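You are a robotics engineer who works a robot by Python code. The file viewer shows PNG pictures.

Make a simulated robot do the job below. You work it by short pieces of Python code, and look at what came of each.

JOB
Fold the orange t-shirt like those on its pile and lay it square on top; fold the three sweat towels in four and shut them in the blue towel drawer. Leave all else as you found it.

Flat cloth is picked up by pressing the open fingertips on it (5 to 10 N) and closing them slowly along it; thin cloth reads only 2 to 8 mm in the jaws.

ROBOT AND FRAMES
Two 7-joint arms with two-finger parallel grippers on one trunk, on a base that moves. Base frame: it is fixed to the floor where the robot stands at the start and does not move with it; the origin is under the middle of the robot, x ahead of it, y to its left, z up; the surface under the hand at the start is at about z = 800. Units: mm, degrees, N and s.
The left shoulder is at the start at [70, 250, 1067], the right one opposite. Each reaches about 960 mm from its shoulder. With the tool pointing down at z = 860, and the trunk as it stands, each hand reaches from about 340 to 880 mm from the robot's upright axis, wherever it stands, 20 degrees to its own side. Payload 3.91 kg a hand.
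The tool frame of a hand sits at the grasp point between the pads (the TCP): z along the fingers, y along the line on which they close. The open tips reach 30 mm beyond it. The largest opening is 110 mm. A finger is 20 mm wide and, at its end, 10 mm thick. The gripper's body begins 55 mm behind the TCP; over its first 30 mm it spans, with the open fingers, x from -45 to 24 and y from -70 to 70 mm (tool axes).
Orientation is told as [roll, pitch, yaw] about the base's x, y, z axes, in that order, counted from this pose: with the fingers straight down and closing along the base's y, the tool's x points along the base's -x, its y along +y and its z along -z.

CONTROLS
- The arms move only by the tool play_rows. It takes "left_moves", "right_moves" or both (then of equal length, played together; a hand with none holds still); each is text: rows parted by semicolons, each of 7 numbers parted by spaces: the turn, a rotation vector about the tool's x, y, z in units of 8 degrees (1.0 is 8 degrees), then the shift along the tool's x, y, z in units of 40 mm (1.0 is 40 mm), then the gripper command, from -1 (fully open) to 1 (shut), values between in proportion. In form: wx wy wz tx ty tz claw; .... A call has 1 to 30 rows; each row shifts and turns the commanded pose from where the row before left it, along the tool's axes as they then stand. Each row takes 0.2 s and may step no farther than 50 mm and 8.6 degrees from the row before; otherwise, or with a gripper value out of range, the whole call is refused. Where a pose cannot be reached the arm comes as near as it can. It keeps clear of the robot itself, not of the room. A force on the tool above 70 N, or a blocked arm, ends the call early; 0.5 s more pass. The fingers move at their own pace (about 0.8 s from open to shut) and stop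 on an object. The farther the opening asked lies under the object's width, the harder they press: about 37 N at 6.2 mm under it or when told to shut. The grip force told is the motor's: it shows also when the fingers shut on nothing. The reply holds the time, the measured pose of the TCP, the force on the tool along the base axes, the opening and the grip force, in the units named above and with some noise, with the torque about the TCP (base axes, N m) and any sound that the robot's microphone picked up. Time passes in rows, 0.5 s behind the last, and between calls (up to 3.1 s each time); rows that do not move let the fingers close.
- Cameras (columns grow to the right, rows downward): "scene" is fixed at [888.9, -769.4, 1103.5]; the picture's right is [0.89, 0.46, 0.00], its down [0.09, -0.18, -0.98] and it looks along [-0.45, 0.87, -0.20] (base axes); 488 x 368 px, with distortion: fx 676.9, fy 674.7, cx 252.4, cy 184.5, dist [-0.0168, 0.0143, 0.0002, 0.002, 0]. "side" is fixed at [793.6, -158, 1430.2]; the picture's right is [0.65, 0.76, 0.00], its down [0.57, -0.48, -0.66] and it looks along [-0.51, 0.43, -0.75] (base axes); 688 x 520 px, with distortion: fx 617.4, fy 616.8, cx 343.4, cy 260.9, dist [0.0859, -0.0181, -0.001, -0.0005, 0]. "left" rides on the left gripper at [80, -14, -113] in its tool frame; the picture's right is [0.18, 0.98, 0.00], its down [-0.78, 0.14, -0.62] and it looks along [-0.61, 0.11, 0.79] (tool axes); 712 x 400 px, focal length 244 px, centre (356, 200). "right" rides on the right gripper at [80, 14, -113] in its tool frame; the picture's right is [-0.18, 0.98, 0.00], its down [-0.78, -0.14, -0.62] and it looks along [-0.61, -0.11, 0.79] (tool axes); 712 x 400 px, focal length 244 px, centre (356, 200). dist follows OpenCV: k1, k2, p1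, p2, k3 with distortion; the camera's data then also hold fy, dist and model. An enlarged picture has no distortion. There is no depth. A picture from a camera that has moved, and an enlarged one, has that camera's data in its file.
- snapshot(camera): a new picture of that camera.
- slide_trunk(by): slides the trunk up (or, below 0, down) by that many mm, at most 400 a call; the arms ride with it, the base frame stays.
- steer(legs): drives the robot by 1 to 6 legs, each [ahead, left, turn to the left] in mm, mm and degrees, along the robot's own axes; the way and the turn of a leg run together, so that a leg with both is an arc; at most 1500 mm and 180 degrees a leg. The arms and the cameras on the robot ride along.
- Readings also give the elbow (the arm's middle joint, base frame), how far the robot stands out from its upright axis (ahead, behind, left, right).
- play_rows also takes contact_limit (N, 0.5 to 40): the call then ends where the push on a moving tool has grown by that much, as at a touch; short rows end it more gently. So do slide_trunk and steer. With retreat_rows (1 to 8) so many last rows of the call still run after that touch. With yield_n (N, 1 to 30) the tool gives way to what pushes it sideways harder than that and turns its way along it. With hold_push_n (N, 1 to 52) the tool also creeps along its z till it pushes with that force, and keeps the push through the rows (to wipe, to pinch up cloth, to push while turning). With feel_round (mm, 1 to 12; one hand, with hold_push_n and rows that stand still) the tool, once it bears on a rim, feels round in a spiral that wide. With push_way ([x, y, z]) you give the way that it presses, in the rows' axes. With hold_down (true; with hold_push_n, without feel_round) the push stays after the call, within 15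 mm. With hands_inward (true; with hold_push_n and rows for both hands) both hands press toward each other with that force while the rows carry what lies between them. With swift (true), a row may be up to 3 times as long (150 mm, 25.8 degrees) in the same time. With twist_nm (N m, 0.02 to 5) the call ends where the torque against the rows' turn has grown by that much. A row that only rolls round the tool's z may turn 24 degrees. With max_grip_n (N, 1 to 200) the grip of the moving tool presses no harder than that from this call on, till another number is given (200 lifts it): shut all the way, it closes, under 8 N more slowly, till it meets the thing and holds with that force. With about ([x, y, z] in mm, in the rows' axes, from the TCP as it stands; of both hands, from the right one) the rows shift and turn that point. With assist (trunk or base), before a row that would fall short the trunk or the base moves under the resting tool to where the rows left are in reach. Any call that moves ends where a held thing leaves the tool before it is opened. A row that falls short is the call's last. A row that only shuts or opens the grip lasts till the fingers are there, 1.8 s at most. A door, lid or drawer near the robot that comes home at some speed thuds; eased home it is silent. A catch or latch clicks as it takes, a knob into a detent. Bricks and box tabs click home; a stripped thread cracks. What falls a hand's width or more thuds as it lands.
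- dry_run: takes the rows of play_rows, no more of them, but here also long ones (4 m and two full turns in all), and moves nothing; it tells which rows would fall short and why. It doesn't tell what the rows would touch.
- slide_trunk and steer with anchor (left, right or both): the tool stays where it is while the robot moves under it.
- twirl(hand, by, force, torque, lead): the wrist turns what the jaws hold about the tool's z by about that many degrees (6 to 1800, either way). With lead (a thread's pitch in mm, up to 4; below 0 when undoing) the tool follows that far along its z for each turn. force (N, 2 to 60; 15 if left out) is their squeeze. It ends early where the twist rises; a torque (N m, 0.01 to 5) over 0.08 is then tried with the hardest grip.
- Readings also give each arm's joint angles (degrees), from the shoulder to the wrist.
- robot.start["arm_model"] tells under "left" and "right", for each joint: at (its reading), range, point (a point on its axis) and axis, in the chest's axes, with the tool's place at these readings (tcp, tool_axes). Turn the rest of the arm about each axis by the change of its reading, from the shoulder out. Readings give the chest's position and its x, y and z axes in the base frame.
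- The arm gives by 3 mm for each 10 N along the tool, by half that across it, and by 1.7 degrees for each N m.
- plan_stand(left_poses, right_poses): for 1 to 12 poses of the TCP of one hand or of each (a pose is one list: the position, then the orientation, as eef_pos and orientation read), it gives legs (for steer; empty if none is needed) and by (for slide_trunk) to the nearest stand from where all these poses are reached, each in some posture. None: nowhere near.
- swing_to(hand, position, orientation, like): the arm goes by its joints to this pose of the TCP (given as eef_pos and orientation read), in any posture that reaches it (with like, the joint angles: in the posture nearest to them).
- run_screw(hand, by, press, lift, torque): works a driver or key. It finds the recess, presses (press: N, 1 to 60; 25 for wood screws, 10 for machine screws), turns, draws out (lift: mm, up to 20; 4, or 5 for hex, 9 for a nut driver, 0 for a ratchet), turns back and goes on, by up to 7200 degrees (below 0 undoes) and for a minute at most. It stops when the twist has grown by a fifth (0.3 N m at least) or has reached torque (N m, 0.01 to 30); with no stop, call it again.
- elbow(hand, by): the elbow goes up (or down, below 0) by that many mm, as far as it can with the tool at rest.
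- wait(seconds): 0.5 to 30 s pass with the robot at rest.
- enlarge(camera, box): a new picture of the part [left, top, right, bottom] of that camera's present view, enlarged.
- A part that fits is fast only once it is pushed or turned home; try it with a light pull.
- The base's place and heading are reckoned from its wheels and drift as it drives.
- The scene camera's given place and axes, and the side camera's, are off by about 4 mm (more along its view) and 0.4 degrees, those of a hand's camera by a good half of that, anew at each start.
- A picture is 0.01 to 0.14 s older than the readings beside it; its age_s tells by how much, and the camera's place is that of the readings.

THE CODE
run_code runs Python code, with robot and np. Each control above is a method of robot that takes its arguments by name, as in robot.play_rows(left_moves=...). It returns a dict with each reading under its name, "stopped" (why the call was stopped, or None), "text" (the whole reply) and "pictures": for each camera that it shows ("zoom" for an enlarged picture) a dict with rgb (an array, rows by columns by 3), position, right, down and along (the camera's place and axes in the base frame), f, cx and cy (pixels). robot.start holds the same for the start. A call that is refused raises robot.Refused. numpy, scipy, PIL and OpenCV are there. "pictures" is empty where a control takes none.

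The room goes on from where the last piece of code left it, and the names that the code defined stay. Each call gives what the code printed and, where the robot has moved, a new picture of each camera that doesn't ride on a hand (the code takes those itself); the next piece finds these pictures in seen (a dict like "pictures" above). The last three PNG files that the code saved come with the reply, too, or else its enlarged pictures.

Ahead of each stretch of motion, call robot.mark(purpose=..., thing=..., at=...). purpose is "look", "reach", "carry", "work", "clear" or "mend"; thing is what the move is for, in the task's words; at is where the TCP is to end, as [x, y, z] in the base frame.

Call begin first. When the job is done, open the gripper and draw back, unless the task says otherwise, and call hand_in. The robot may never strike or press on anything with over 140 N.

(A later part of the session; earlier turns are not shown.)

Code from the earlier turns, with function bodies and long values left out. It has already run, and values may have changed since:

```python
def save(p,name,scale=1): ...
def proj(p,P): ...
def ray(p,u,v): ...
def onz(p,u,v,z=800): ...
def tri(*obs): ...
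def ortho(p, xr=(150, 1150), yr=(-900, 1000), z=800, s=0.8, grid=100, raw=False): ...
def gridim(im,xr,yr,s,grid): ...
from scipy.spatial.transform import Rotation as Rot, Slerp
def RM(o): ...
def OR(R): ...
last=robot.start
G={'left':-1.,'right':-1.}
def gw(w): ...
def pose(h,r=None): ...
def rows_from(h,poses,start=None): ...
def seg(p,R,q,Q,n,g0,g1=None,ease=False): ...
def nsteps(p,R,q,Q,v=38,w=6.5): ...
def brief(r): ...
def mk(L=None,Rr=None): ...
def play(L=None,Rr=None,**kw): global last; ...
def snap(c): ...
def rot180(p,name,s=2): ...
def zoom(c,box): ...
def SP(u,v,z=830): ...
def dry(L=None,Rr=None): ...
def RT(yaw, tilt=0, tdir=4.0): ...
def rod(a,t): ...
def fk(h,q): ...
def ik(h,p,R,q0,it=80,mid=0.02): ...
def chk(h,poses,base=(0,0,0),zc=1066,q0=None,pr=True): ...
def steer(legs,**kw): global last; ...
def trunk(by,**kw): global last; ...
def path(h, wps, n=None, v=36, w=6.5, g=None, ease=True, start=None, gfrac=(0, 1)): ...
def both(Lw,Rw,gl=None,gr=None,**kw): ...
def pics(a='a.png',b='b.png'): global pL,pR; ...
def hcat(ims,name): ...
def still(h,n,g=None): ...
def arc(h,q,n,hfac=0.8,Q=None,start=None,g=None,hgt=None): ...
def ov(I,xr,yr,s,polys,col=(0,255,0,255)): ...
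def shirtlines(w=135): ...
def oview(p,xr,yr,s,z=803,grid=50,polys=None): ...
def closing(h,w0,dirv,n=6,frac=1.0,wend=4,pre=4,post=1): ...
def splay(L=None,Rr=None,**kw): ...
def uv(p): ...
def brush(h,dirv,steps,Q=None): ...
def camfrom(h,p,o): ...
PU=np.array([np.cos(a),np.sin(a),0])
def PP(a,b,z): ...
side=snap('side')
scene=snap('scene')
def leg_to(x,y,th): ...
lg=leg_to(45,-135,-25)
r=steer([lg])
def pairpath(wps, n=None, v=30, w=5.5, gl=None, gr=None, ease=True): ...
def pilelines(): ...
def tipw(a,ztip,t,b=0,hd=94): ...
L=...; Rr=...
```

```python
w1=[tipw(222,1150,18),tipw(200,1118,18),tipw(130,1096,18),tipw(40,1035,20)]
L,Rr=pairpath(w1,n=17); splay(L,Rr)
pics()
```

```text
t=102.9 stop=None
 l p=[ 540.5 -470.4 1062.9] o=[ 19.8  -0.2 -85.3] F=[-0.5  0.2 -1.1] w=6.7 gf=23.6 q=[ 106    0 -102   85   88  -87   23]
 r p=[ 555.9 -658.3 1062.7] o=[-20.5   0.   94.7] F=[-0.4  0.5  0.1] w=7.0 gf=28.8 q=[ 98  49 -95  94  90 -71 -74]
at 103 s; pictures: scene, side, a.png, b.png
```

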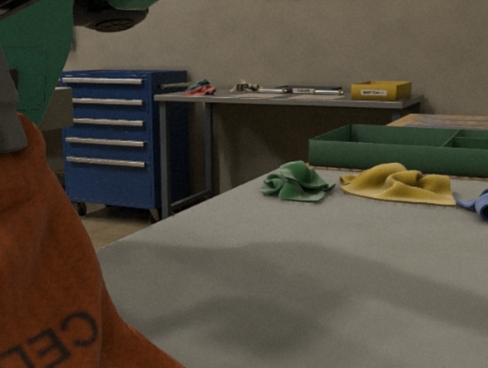

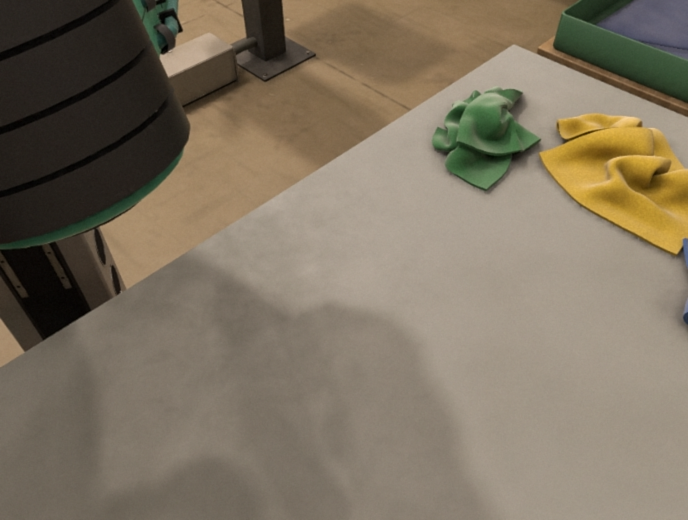

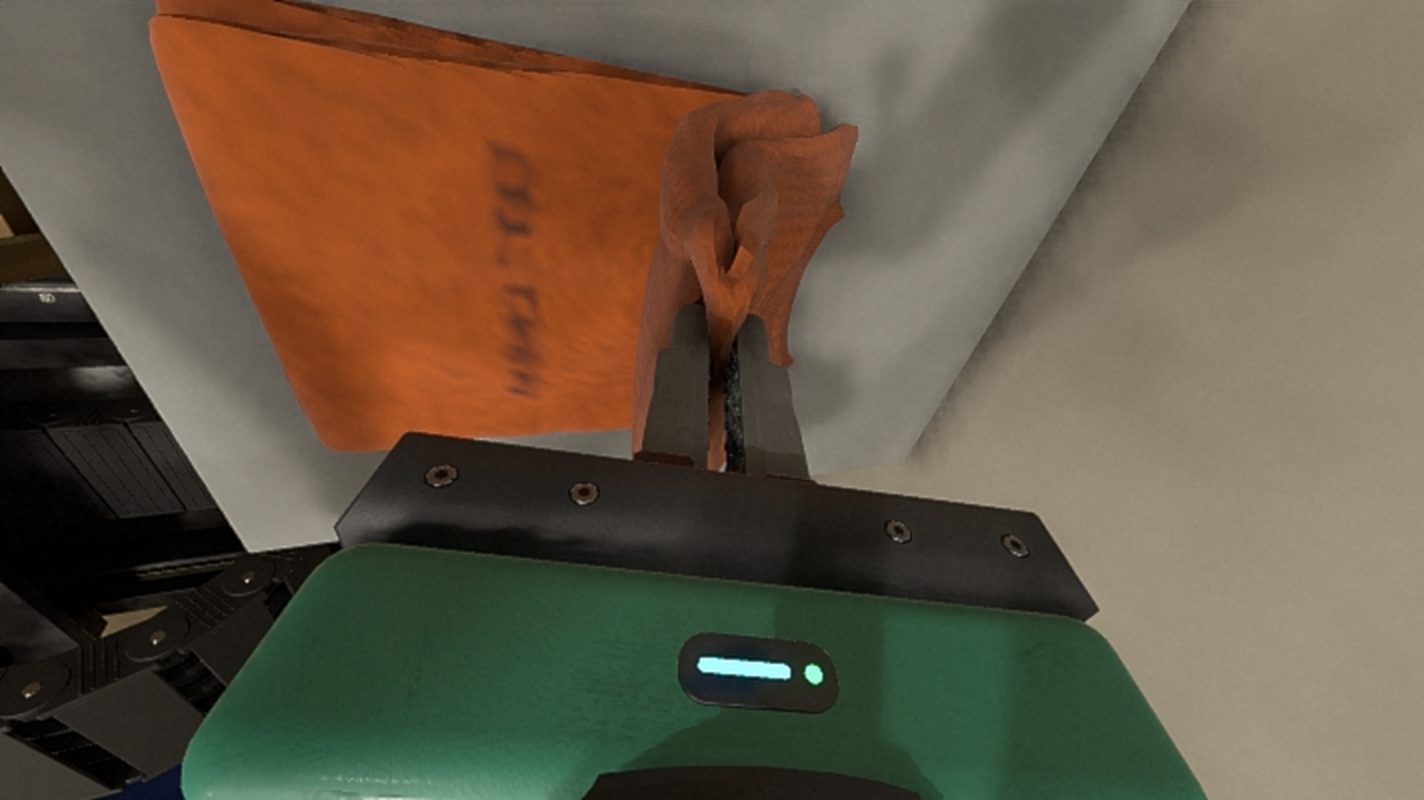

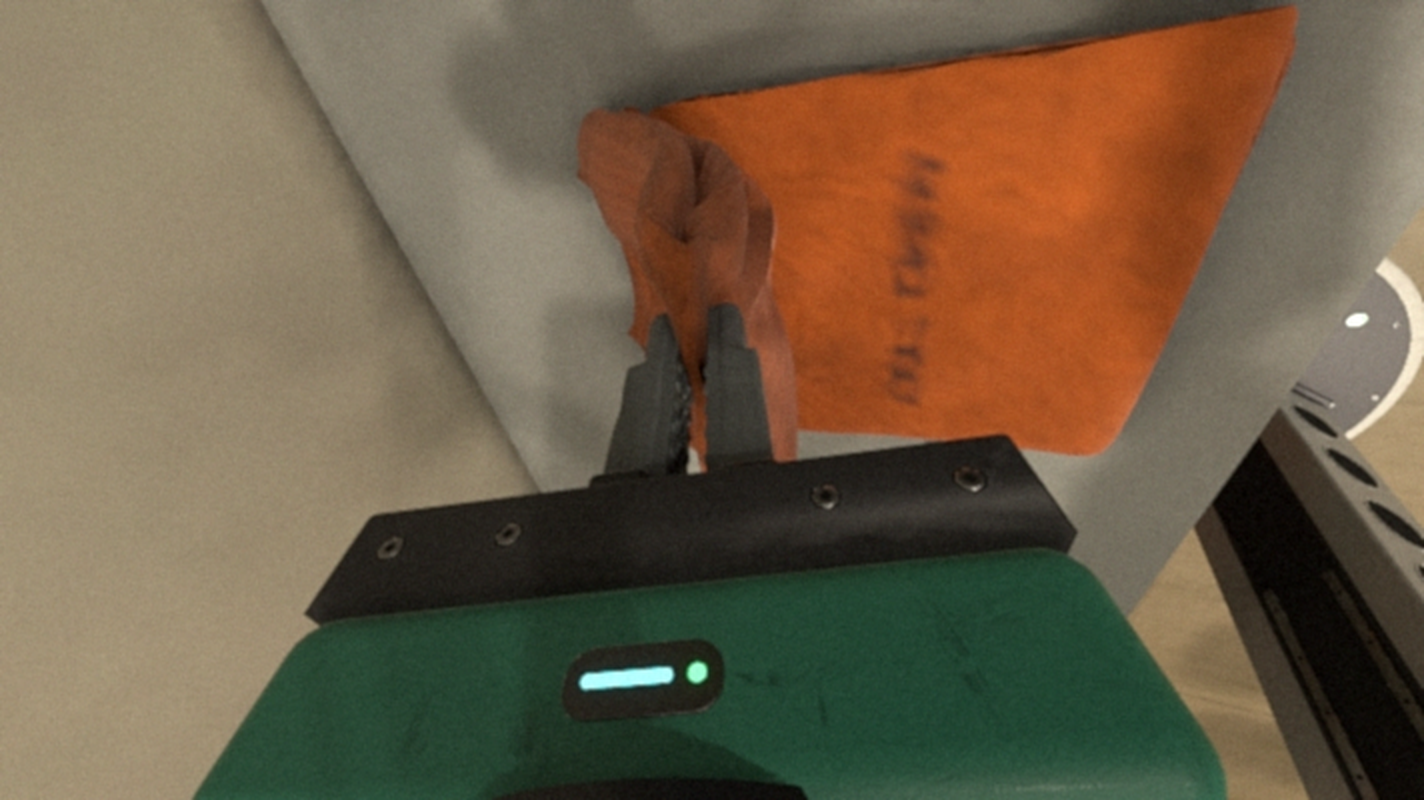

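```python
print('tips',tri((pL,843/2,215/2),(pR,628/2,335/2)),tri((pL,792/2,363/2),(pR,579/2,178/2)))
w1=[tipw(-50,955,24),tipw(-105,890,30),tipw(-126,853,33)]
L,Rr=pairpath(w1,n=14); splay(L,Rr)
pics()
hcat([oview(p,(300,800),(-780,-360),1.6,z=842,polys=pilelines()) for p in [pL,pR]],'c.png')
```

```text
tips (array([ 765.07526828, -484.98799644,  801.6897301 ]), [1.084152835393772, 1.08415283539406]) (array([ 772.9329501 , -638.9287099 ,  805.62977091]), [1.8000426291162541, 1.8000426291163572])
t=110.0 stop=None
 l p=[ 369.1 -485.1  878.4] o=[ 33.4   0.2 -85.1] F=[0.  0.  1.1] w=7.0 gf=25.1 q=[  88  -20 -113   89   67  -94   52]
 r p=[ 384.  -674.   879.1] o=[-32.7   0.   94.9] F=[0.8 1.1 1.3] w=7.0 gf=28.6 q=[  80   76 -104  119   61  -39  -65]
at 110 s; pictures: scene, side, a.png, b.png, c.png
```

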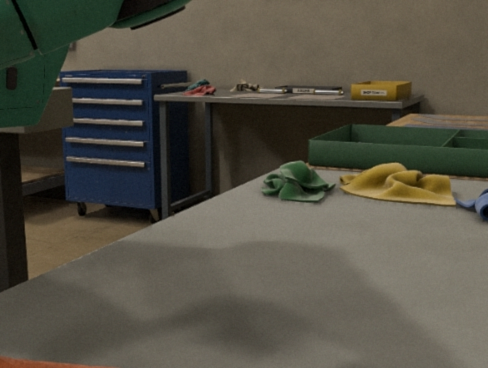

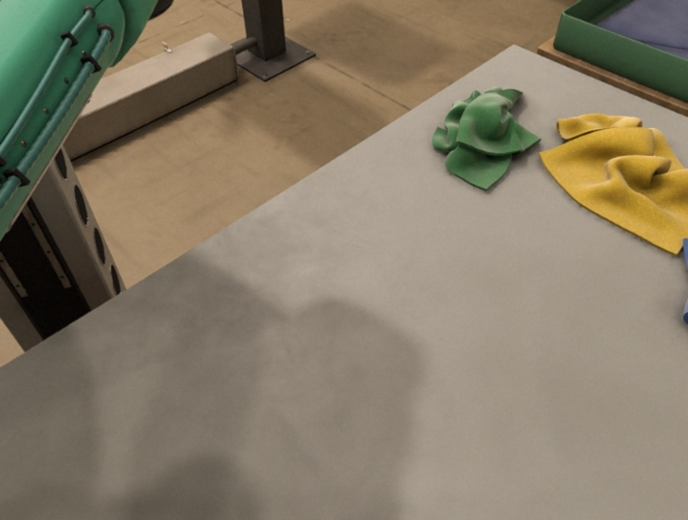

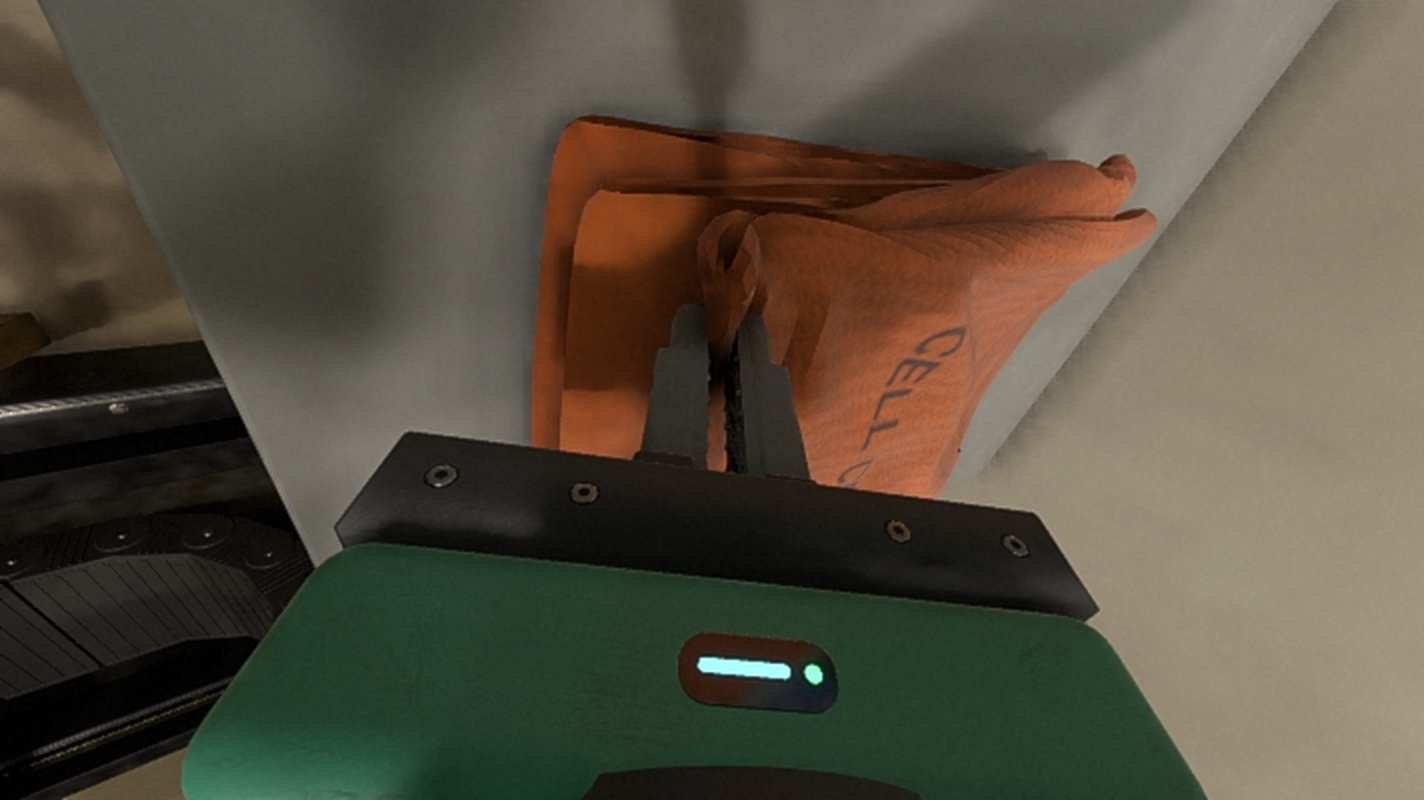

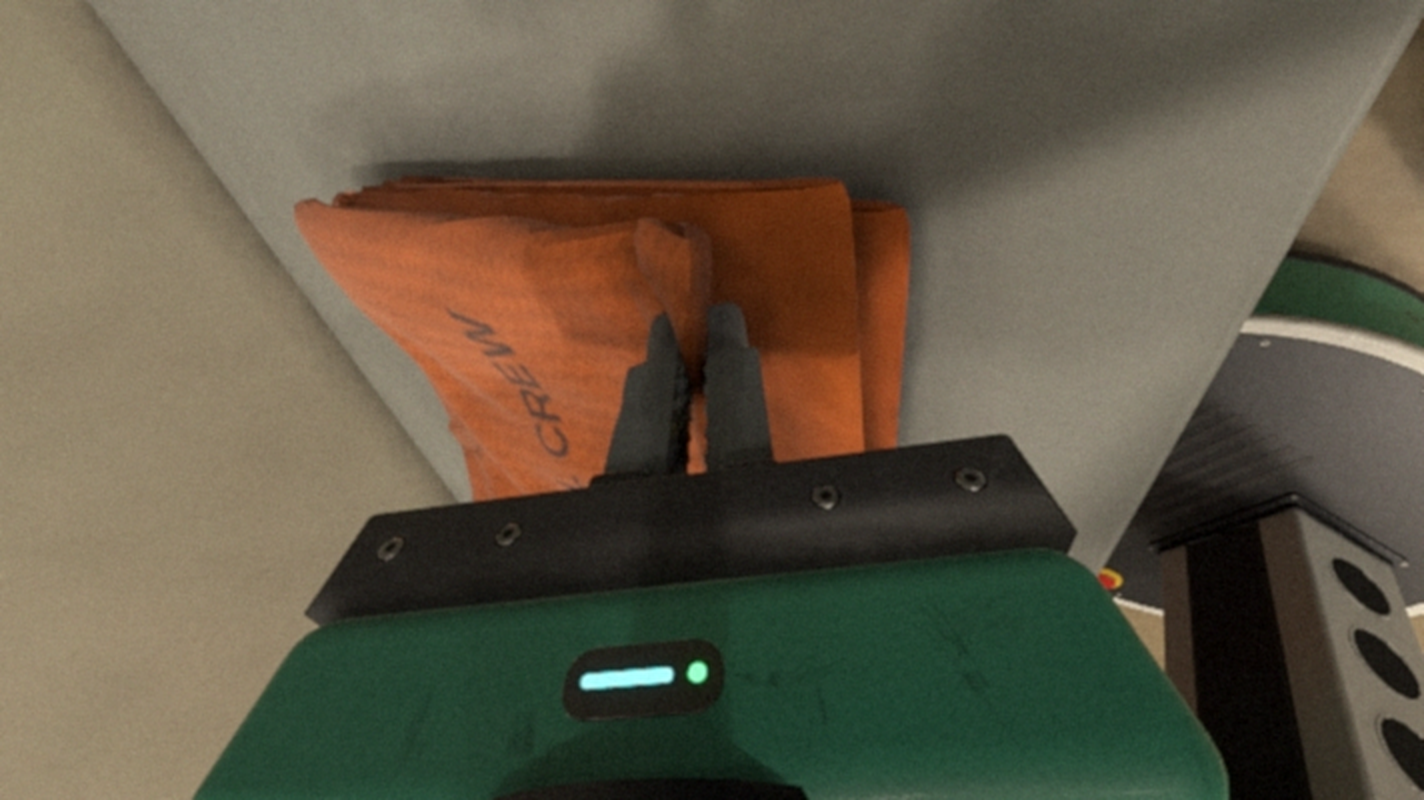

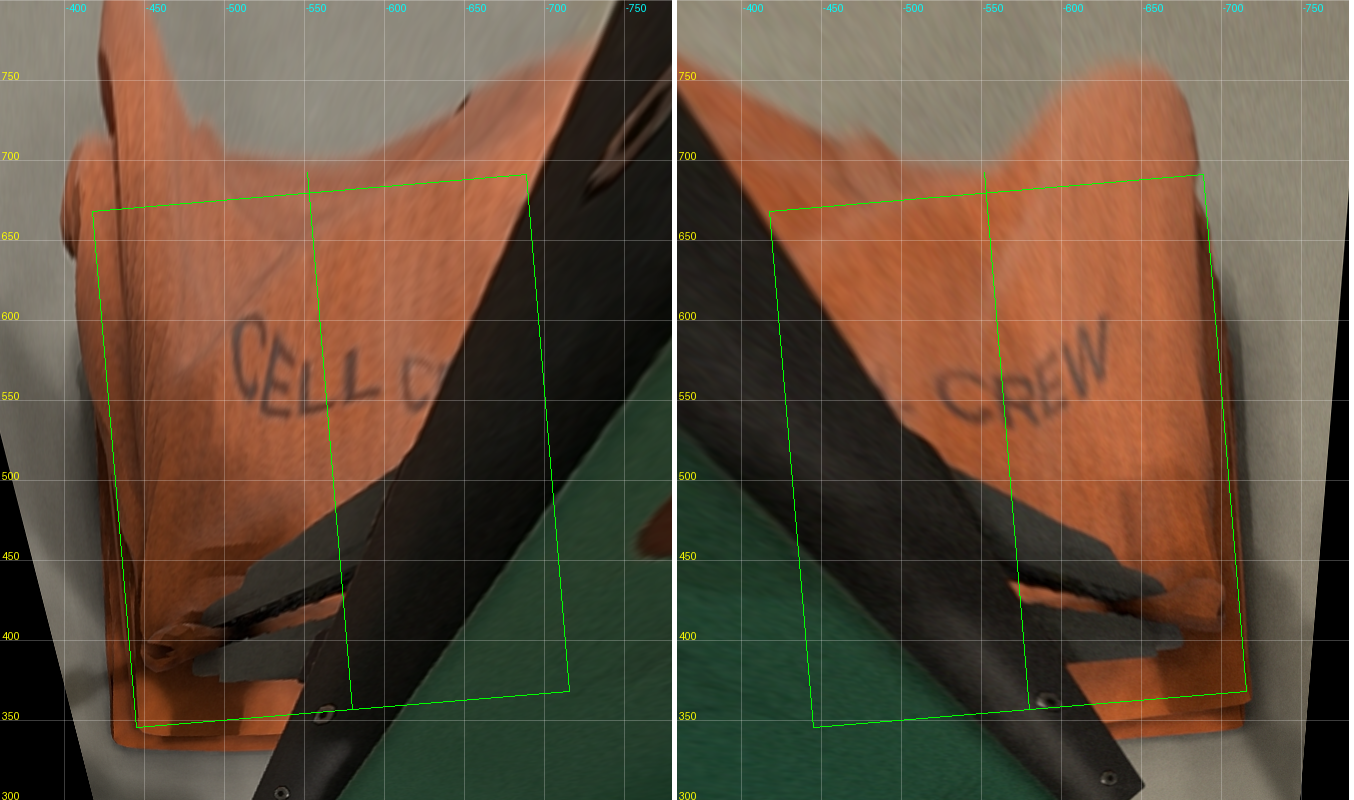

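```python
za=zoom('left',[340,40,620,260]); zb=zoom('right',[120,60,400,270]); save(za,'a.png',2); save(zb,'b.png',2)
```

```text
at 110 s; pictures: a.png, b.png
```

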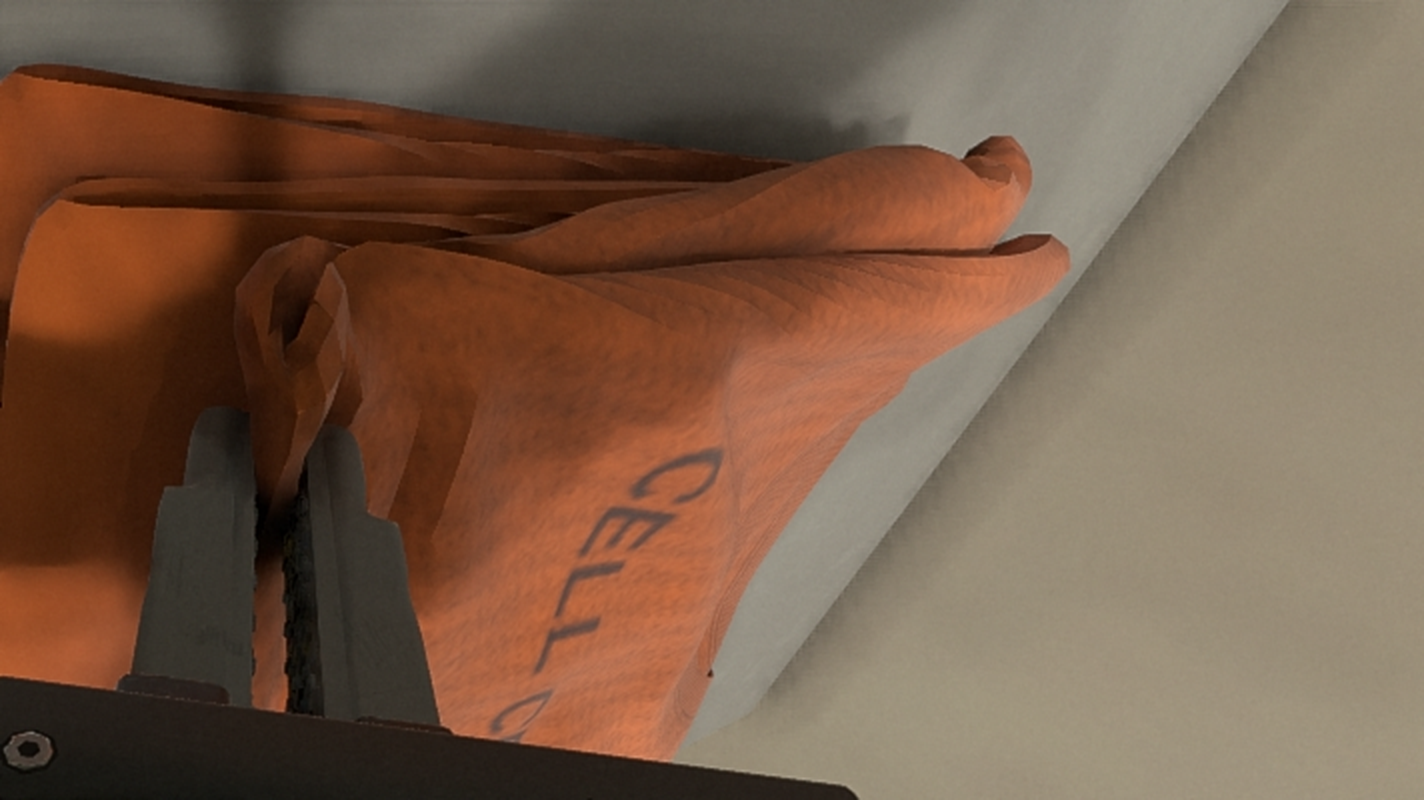

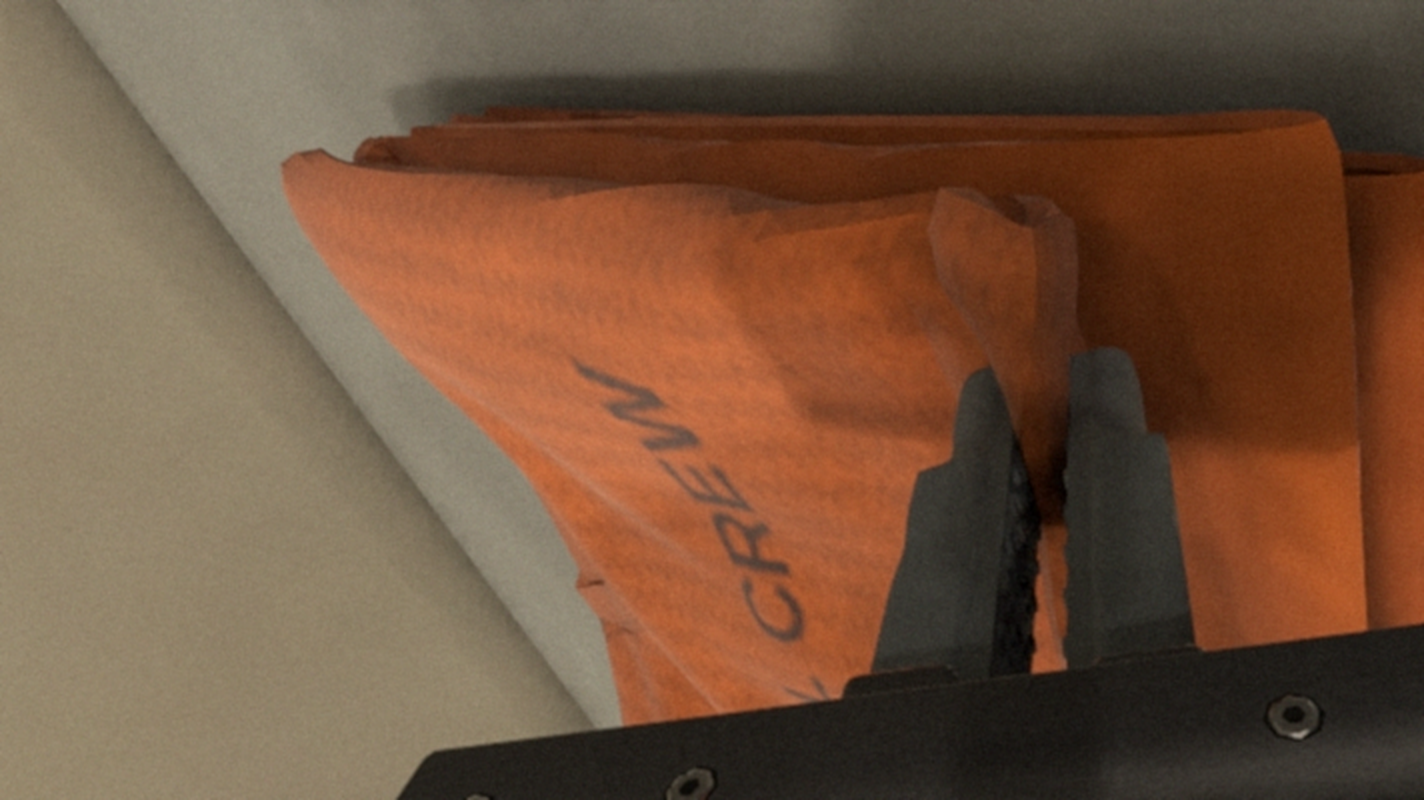

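```python
L,Rr=pairpath([tipw(-141,849,28)],n=4)
def ext(X,steps,dirv):
    p,R,g=X[-1]; return X+[(p+np.array(dirv)*d+[0,0,z],R if Q is None else Q,gw(w)) for d,z,w,Q in steps]
stL=[(0,0,20,None),(-4,2,32,None),(-14,3,32,RT(-85.2,24,4.8)),(-26,6,32,RT(-85.2,18,4.8)),(-36,16,36,RT(-85.2,12,4.8)),(-40,42,40,RT(-85.2,6,4.8)),(-32,78,44,RT(-85.2,2,4.8))]
stR=[(d,z,w,None if Q is None else Q@RM([0,0,180]).T@RM([0,0,0]) ) for d,z,w,Q in stL]
stR=[(d,z,w,None if t is None else RT(94.8,t,4.8)) for (d,z,w,_),t in zip(stL,[None,None,24,18,12,6,2])]
L=ext(L,stL,PU);Rr=ext(Rr,stR,PU)
L+=path('left',[(PP(-40,120,1090),RT(-85.2))],start=L[-1][:2],n=7,ease=False); Rr+=path('right',[(PP(-40,-110,1090),RT(94.8))],start=Rr[-1][:2],n=7,ease=False)
L=L[:11]+[(p,R,gw(44)) for p,R,g in L[11:]];Rr=Rr[:11]+[(p,R,gw(44)) for p,R,g in Rr[11:]]
robot.mark(purpose='clear',thing='folded orange t-shirt on its pile',at=list(PP(-40,120,1090)))
splay(L,Rr)
pics()
hcat([oview(p,(300,800),(-780,-360),1.6,z=848,polys=pilelines()) for p in [pL,pR]],'c.png')
```

```text
t=119.5 stop=None
 l p=[ 469.1 -450.  1088.7] o=[ -0.2  -0.3 -85.1] F=[-0.3 -0.4 -0.1] w=43.8 gf=0.1 q=[ 95   4 -84  90  95 -96  26]
 r p=[ 488.2 -679.3 1089.8] o=[-0.3  0.  94.8] F=[-0.4  0.   0.3] w=44.2 gf=0.0 q=[102  50 -94  92  98 -94 -77]
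at 120 s; pictures: scene, side, a.png, b.png, c.png
```

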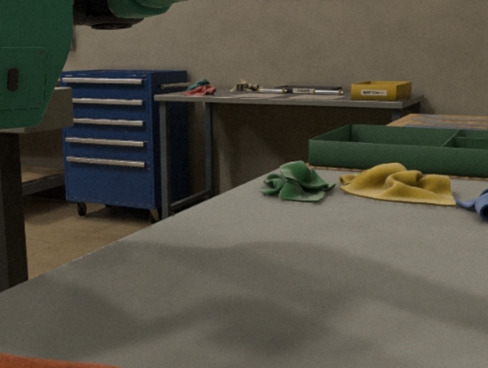

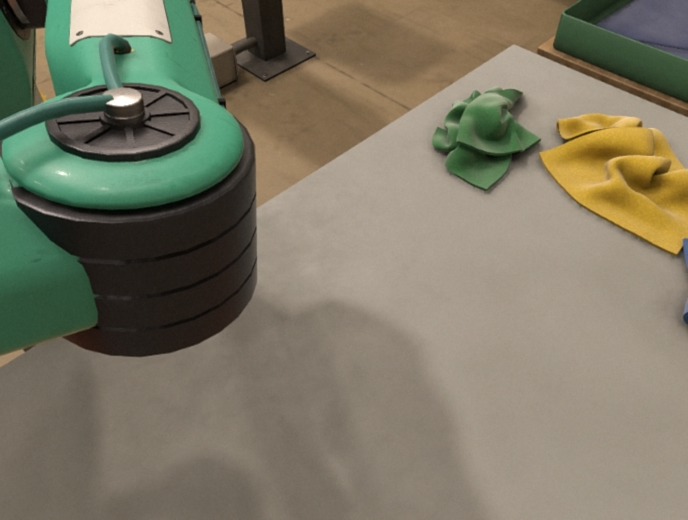

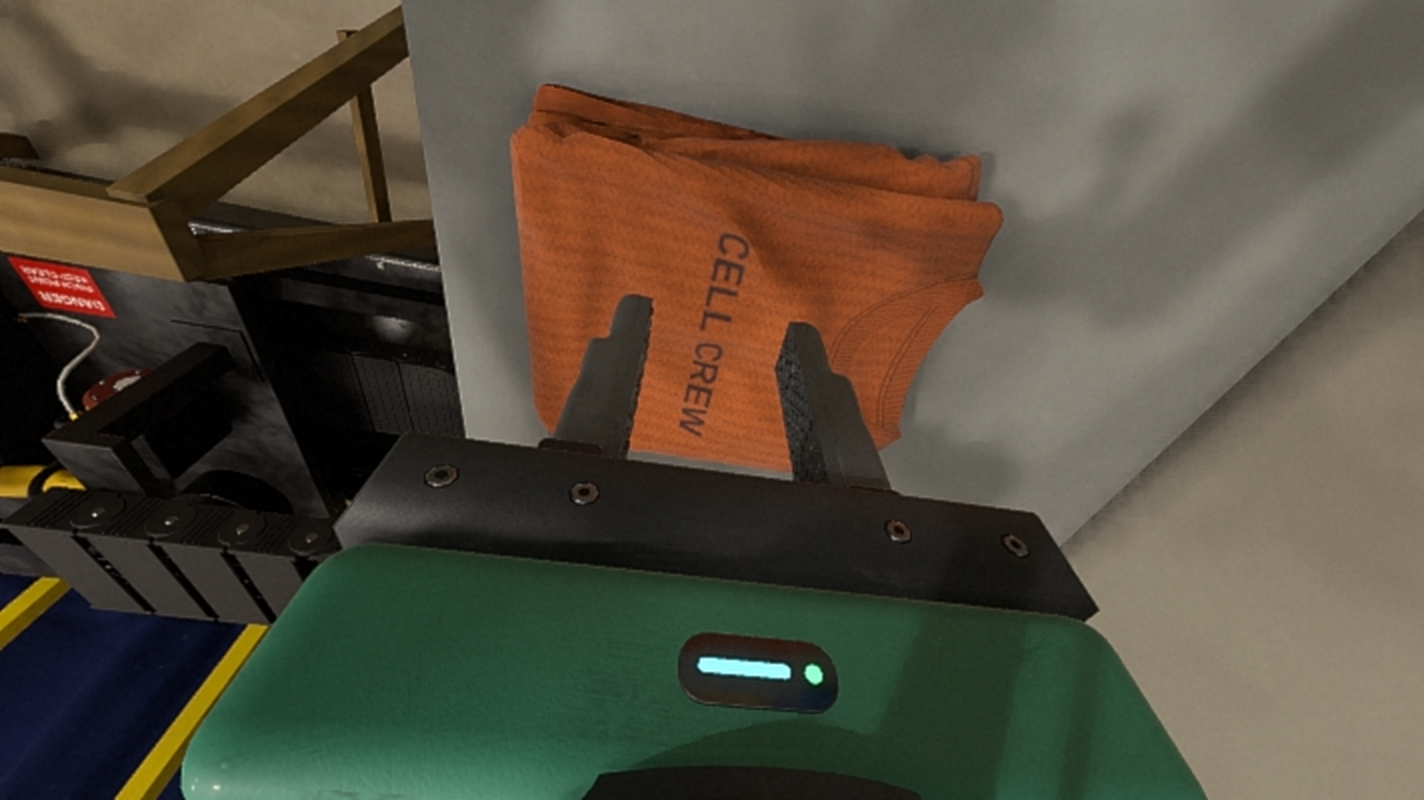

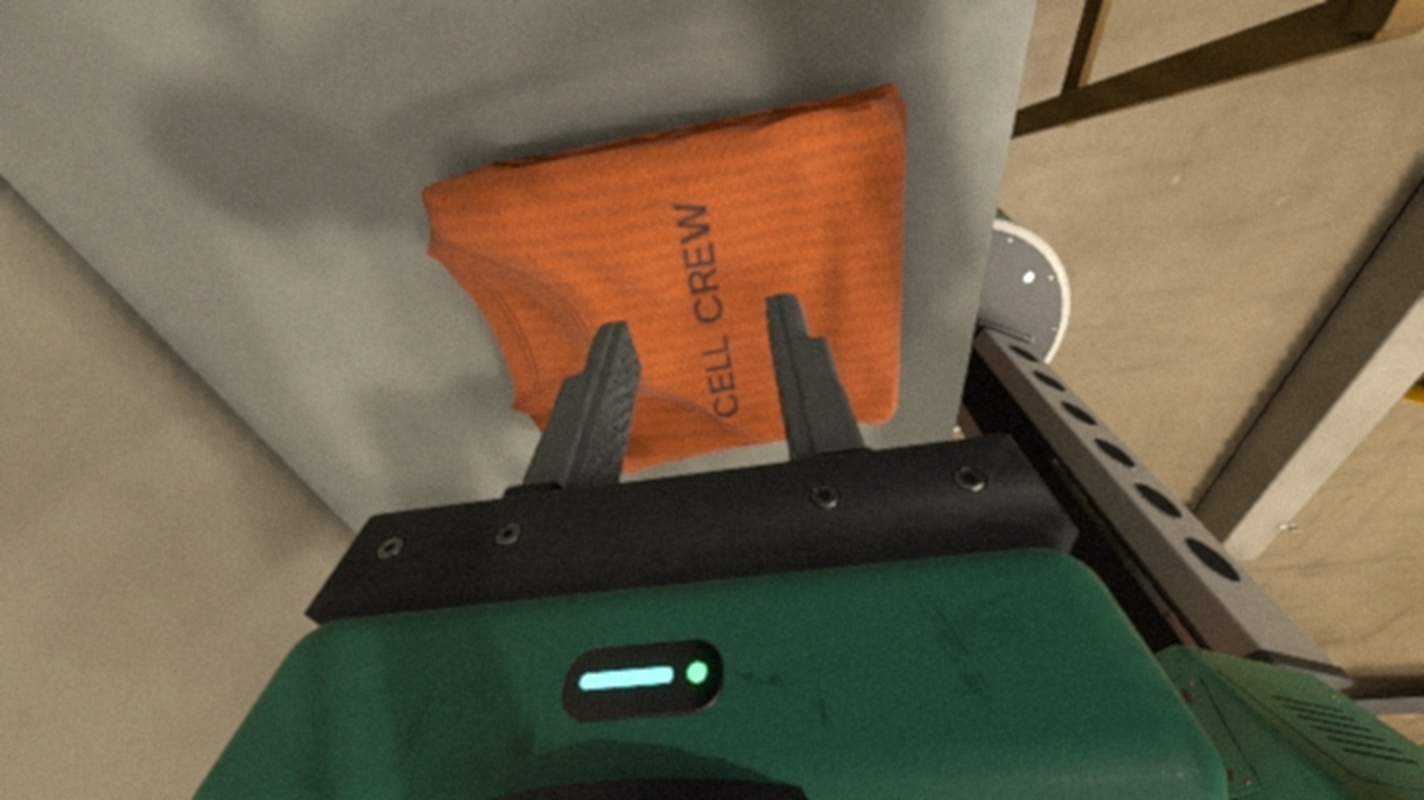

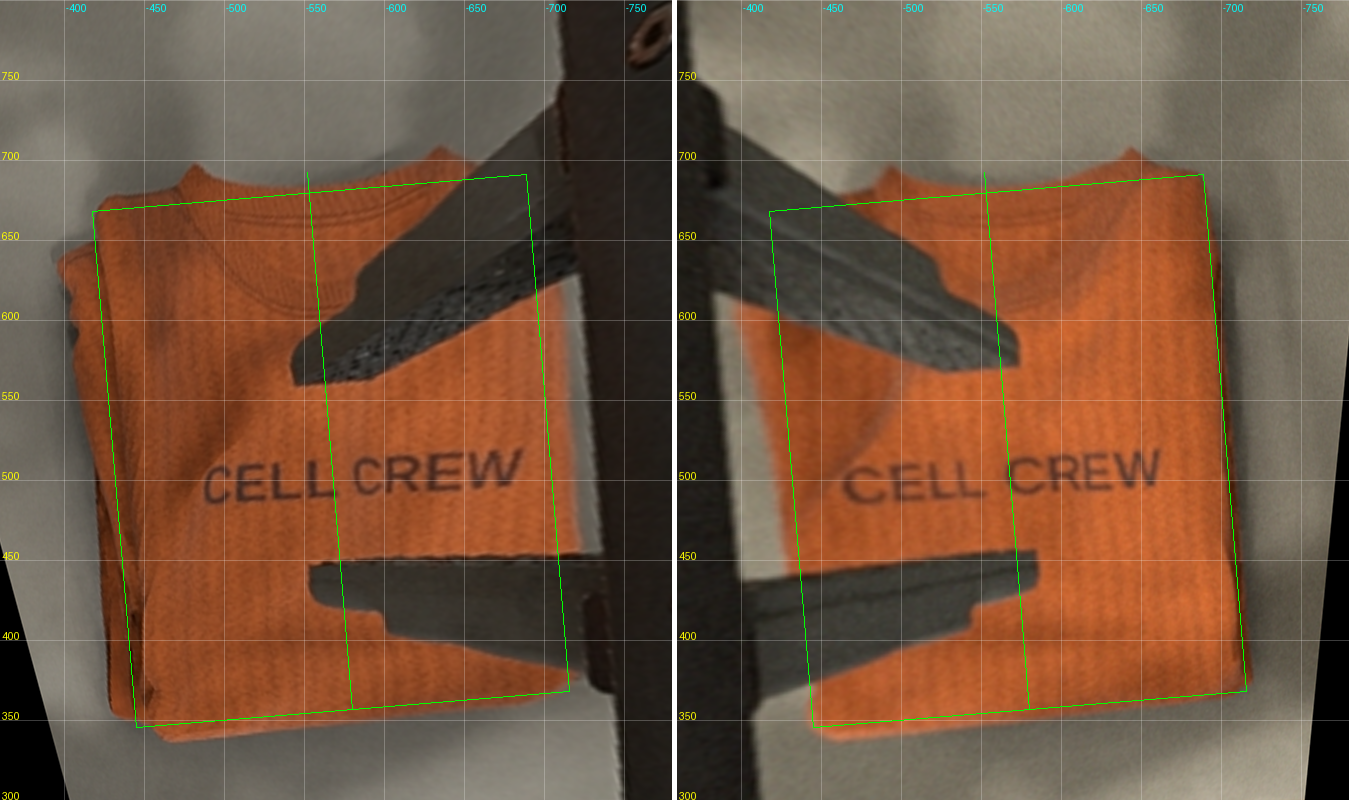

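```python
pileL,pileR=pL,pR
side=snap('side');scene=snap('scene')
for u,v in [(75,158),(236,82),(268,80),(316,55),(240,62)]: print('side',u,v,np.round(onz(side,u,v,0)))
for u,v in [(1200,500),(1424,180)]: print('pR',np.round(onz(pR,u/2,v/2,0)))
print('trestle top',tri((pL,110/2,186/2),(pR,1350/2,40/2)), onz(pL,345/2,35/2,200))
ortho(side,xr=(-1500,400),yr=(-200,2000),z=0,s=0.4,grid=200).save('a.png')
ortho(pR,xr=(-1500,400),yr=(-1200,1500),z=0,s=0.4,grid=200).save('b.png')
```

```text
side 75 158 [-1159.   247.     0.]
side 236 82 [-1204.   956.     0.]
side 268 80 [-1132.  1066.     0.]
side 316 55 [-1155.  1337.     0.]
side 240 62 [-1318.  1054.     0.]
pR [-1178.   808.     0.]
pR [-1115.  -315.     0.]
trestle top (array([-141.01130753, -685.62645135,  626.3353543 ]), [16.78603183107124, 16.786031831071305]) [-132.36995754 -553.24557821  200.        ]
at 120 s; pictures: a.png, b.png
```

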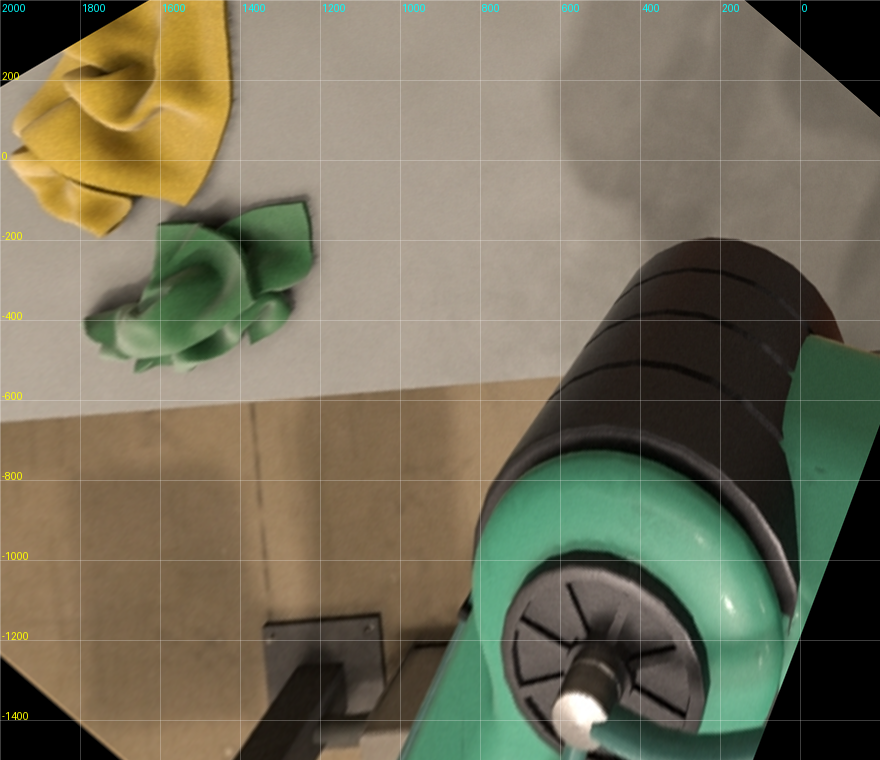

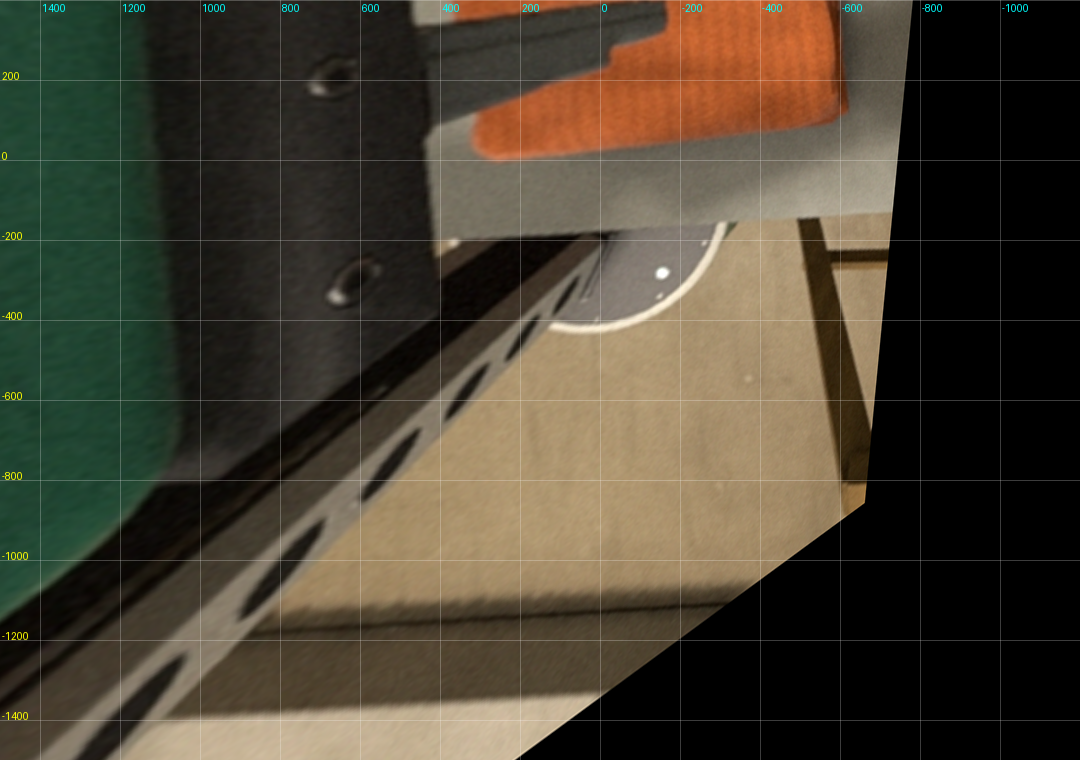

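```python
robot.mark(purpose='look',thing='blue towel drawer',at=[30,720,1040])
lg=leg_to(-150,250,4); print(lg)
r=steer([lg]); print(brief(r),r['robot x, y, heading'])
L=path('left',[(np.array([260,520,1080.]),RT(-50)),(np.array([40,740,1030.]),RT(-40,8,-40))])
print(len(L),dry(L,None))
```

```text
[-258.6760986503979, 348.81527113068336, 28.3]
t=122.8 stop=None
 l p=[ 391.9  172.7 1088.1] o=[ -0.2   0.  -57.7] F=[ 0.1 -0.2  0. ] w=43.8 gf=0.1 q=[ 95   4 -84  89  95 -97  26]
 r p=[ 513.4  -21.9 1089.3] o=[ -0.3   0.  122.3] F=[ 0.1 -0.2  0.2] w=44.2 gf=0.1 q=[102  50 -94  92  98 -94 -77] [-131.4, 255.5, 2.8]
21 left hand would fall short: row 16, 17, 18, 19, 20, 21 (row 16: joint 4 at its end (1 is at the shoulder); short by 36.0 mm and 1.0 degrees; the last pose is in reach with the trunk moved by -100.0 mm; with assist the robot looks for a place from which the rows are in reach)
at 123 s; pictures: scene, side
```

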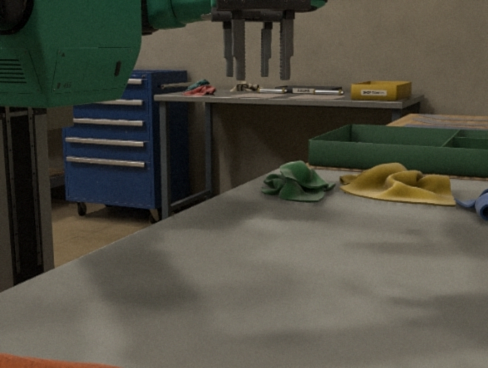

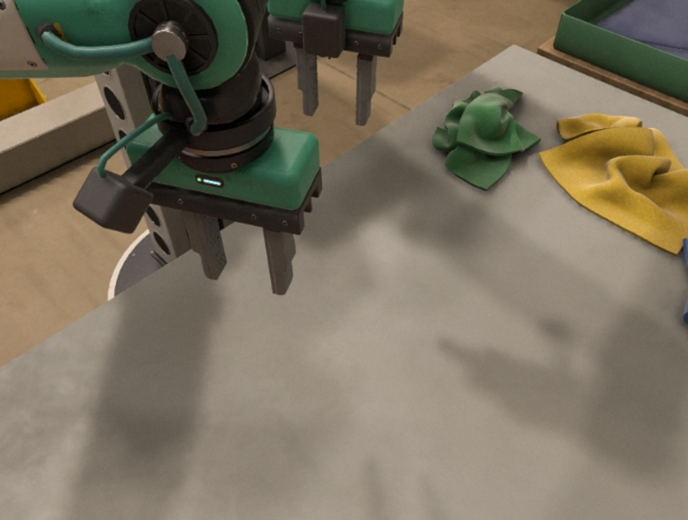

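```python
L=path('left',[(np.array([290,560,1070.]),RT(-50)),(np.array([40,840,1000.]),RT(-40,5,-40))],v=42)
splay(L,None)
pics()
```

```text
t=128.0 stop=None
 l p=[  39.4  841.  1000.4] o=[  0.2  -5.  -40. ] F=[-0.6  0.   0.4] w=43.8 gf=0.0 q=[ 87 132 -91 131  93 -83 -44]
 r p=[ 512.8  -19.9 1090.1] o=[-2.000e-01  1.000e-01  1.223e+02] F=[ 0.1 -0.1 -0.1] w=44.2 gf=0.0 q=[102  50 -95  92  97 -94 -77]
at 128 s; pictures: scene, side, a.png, b.png
```

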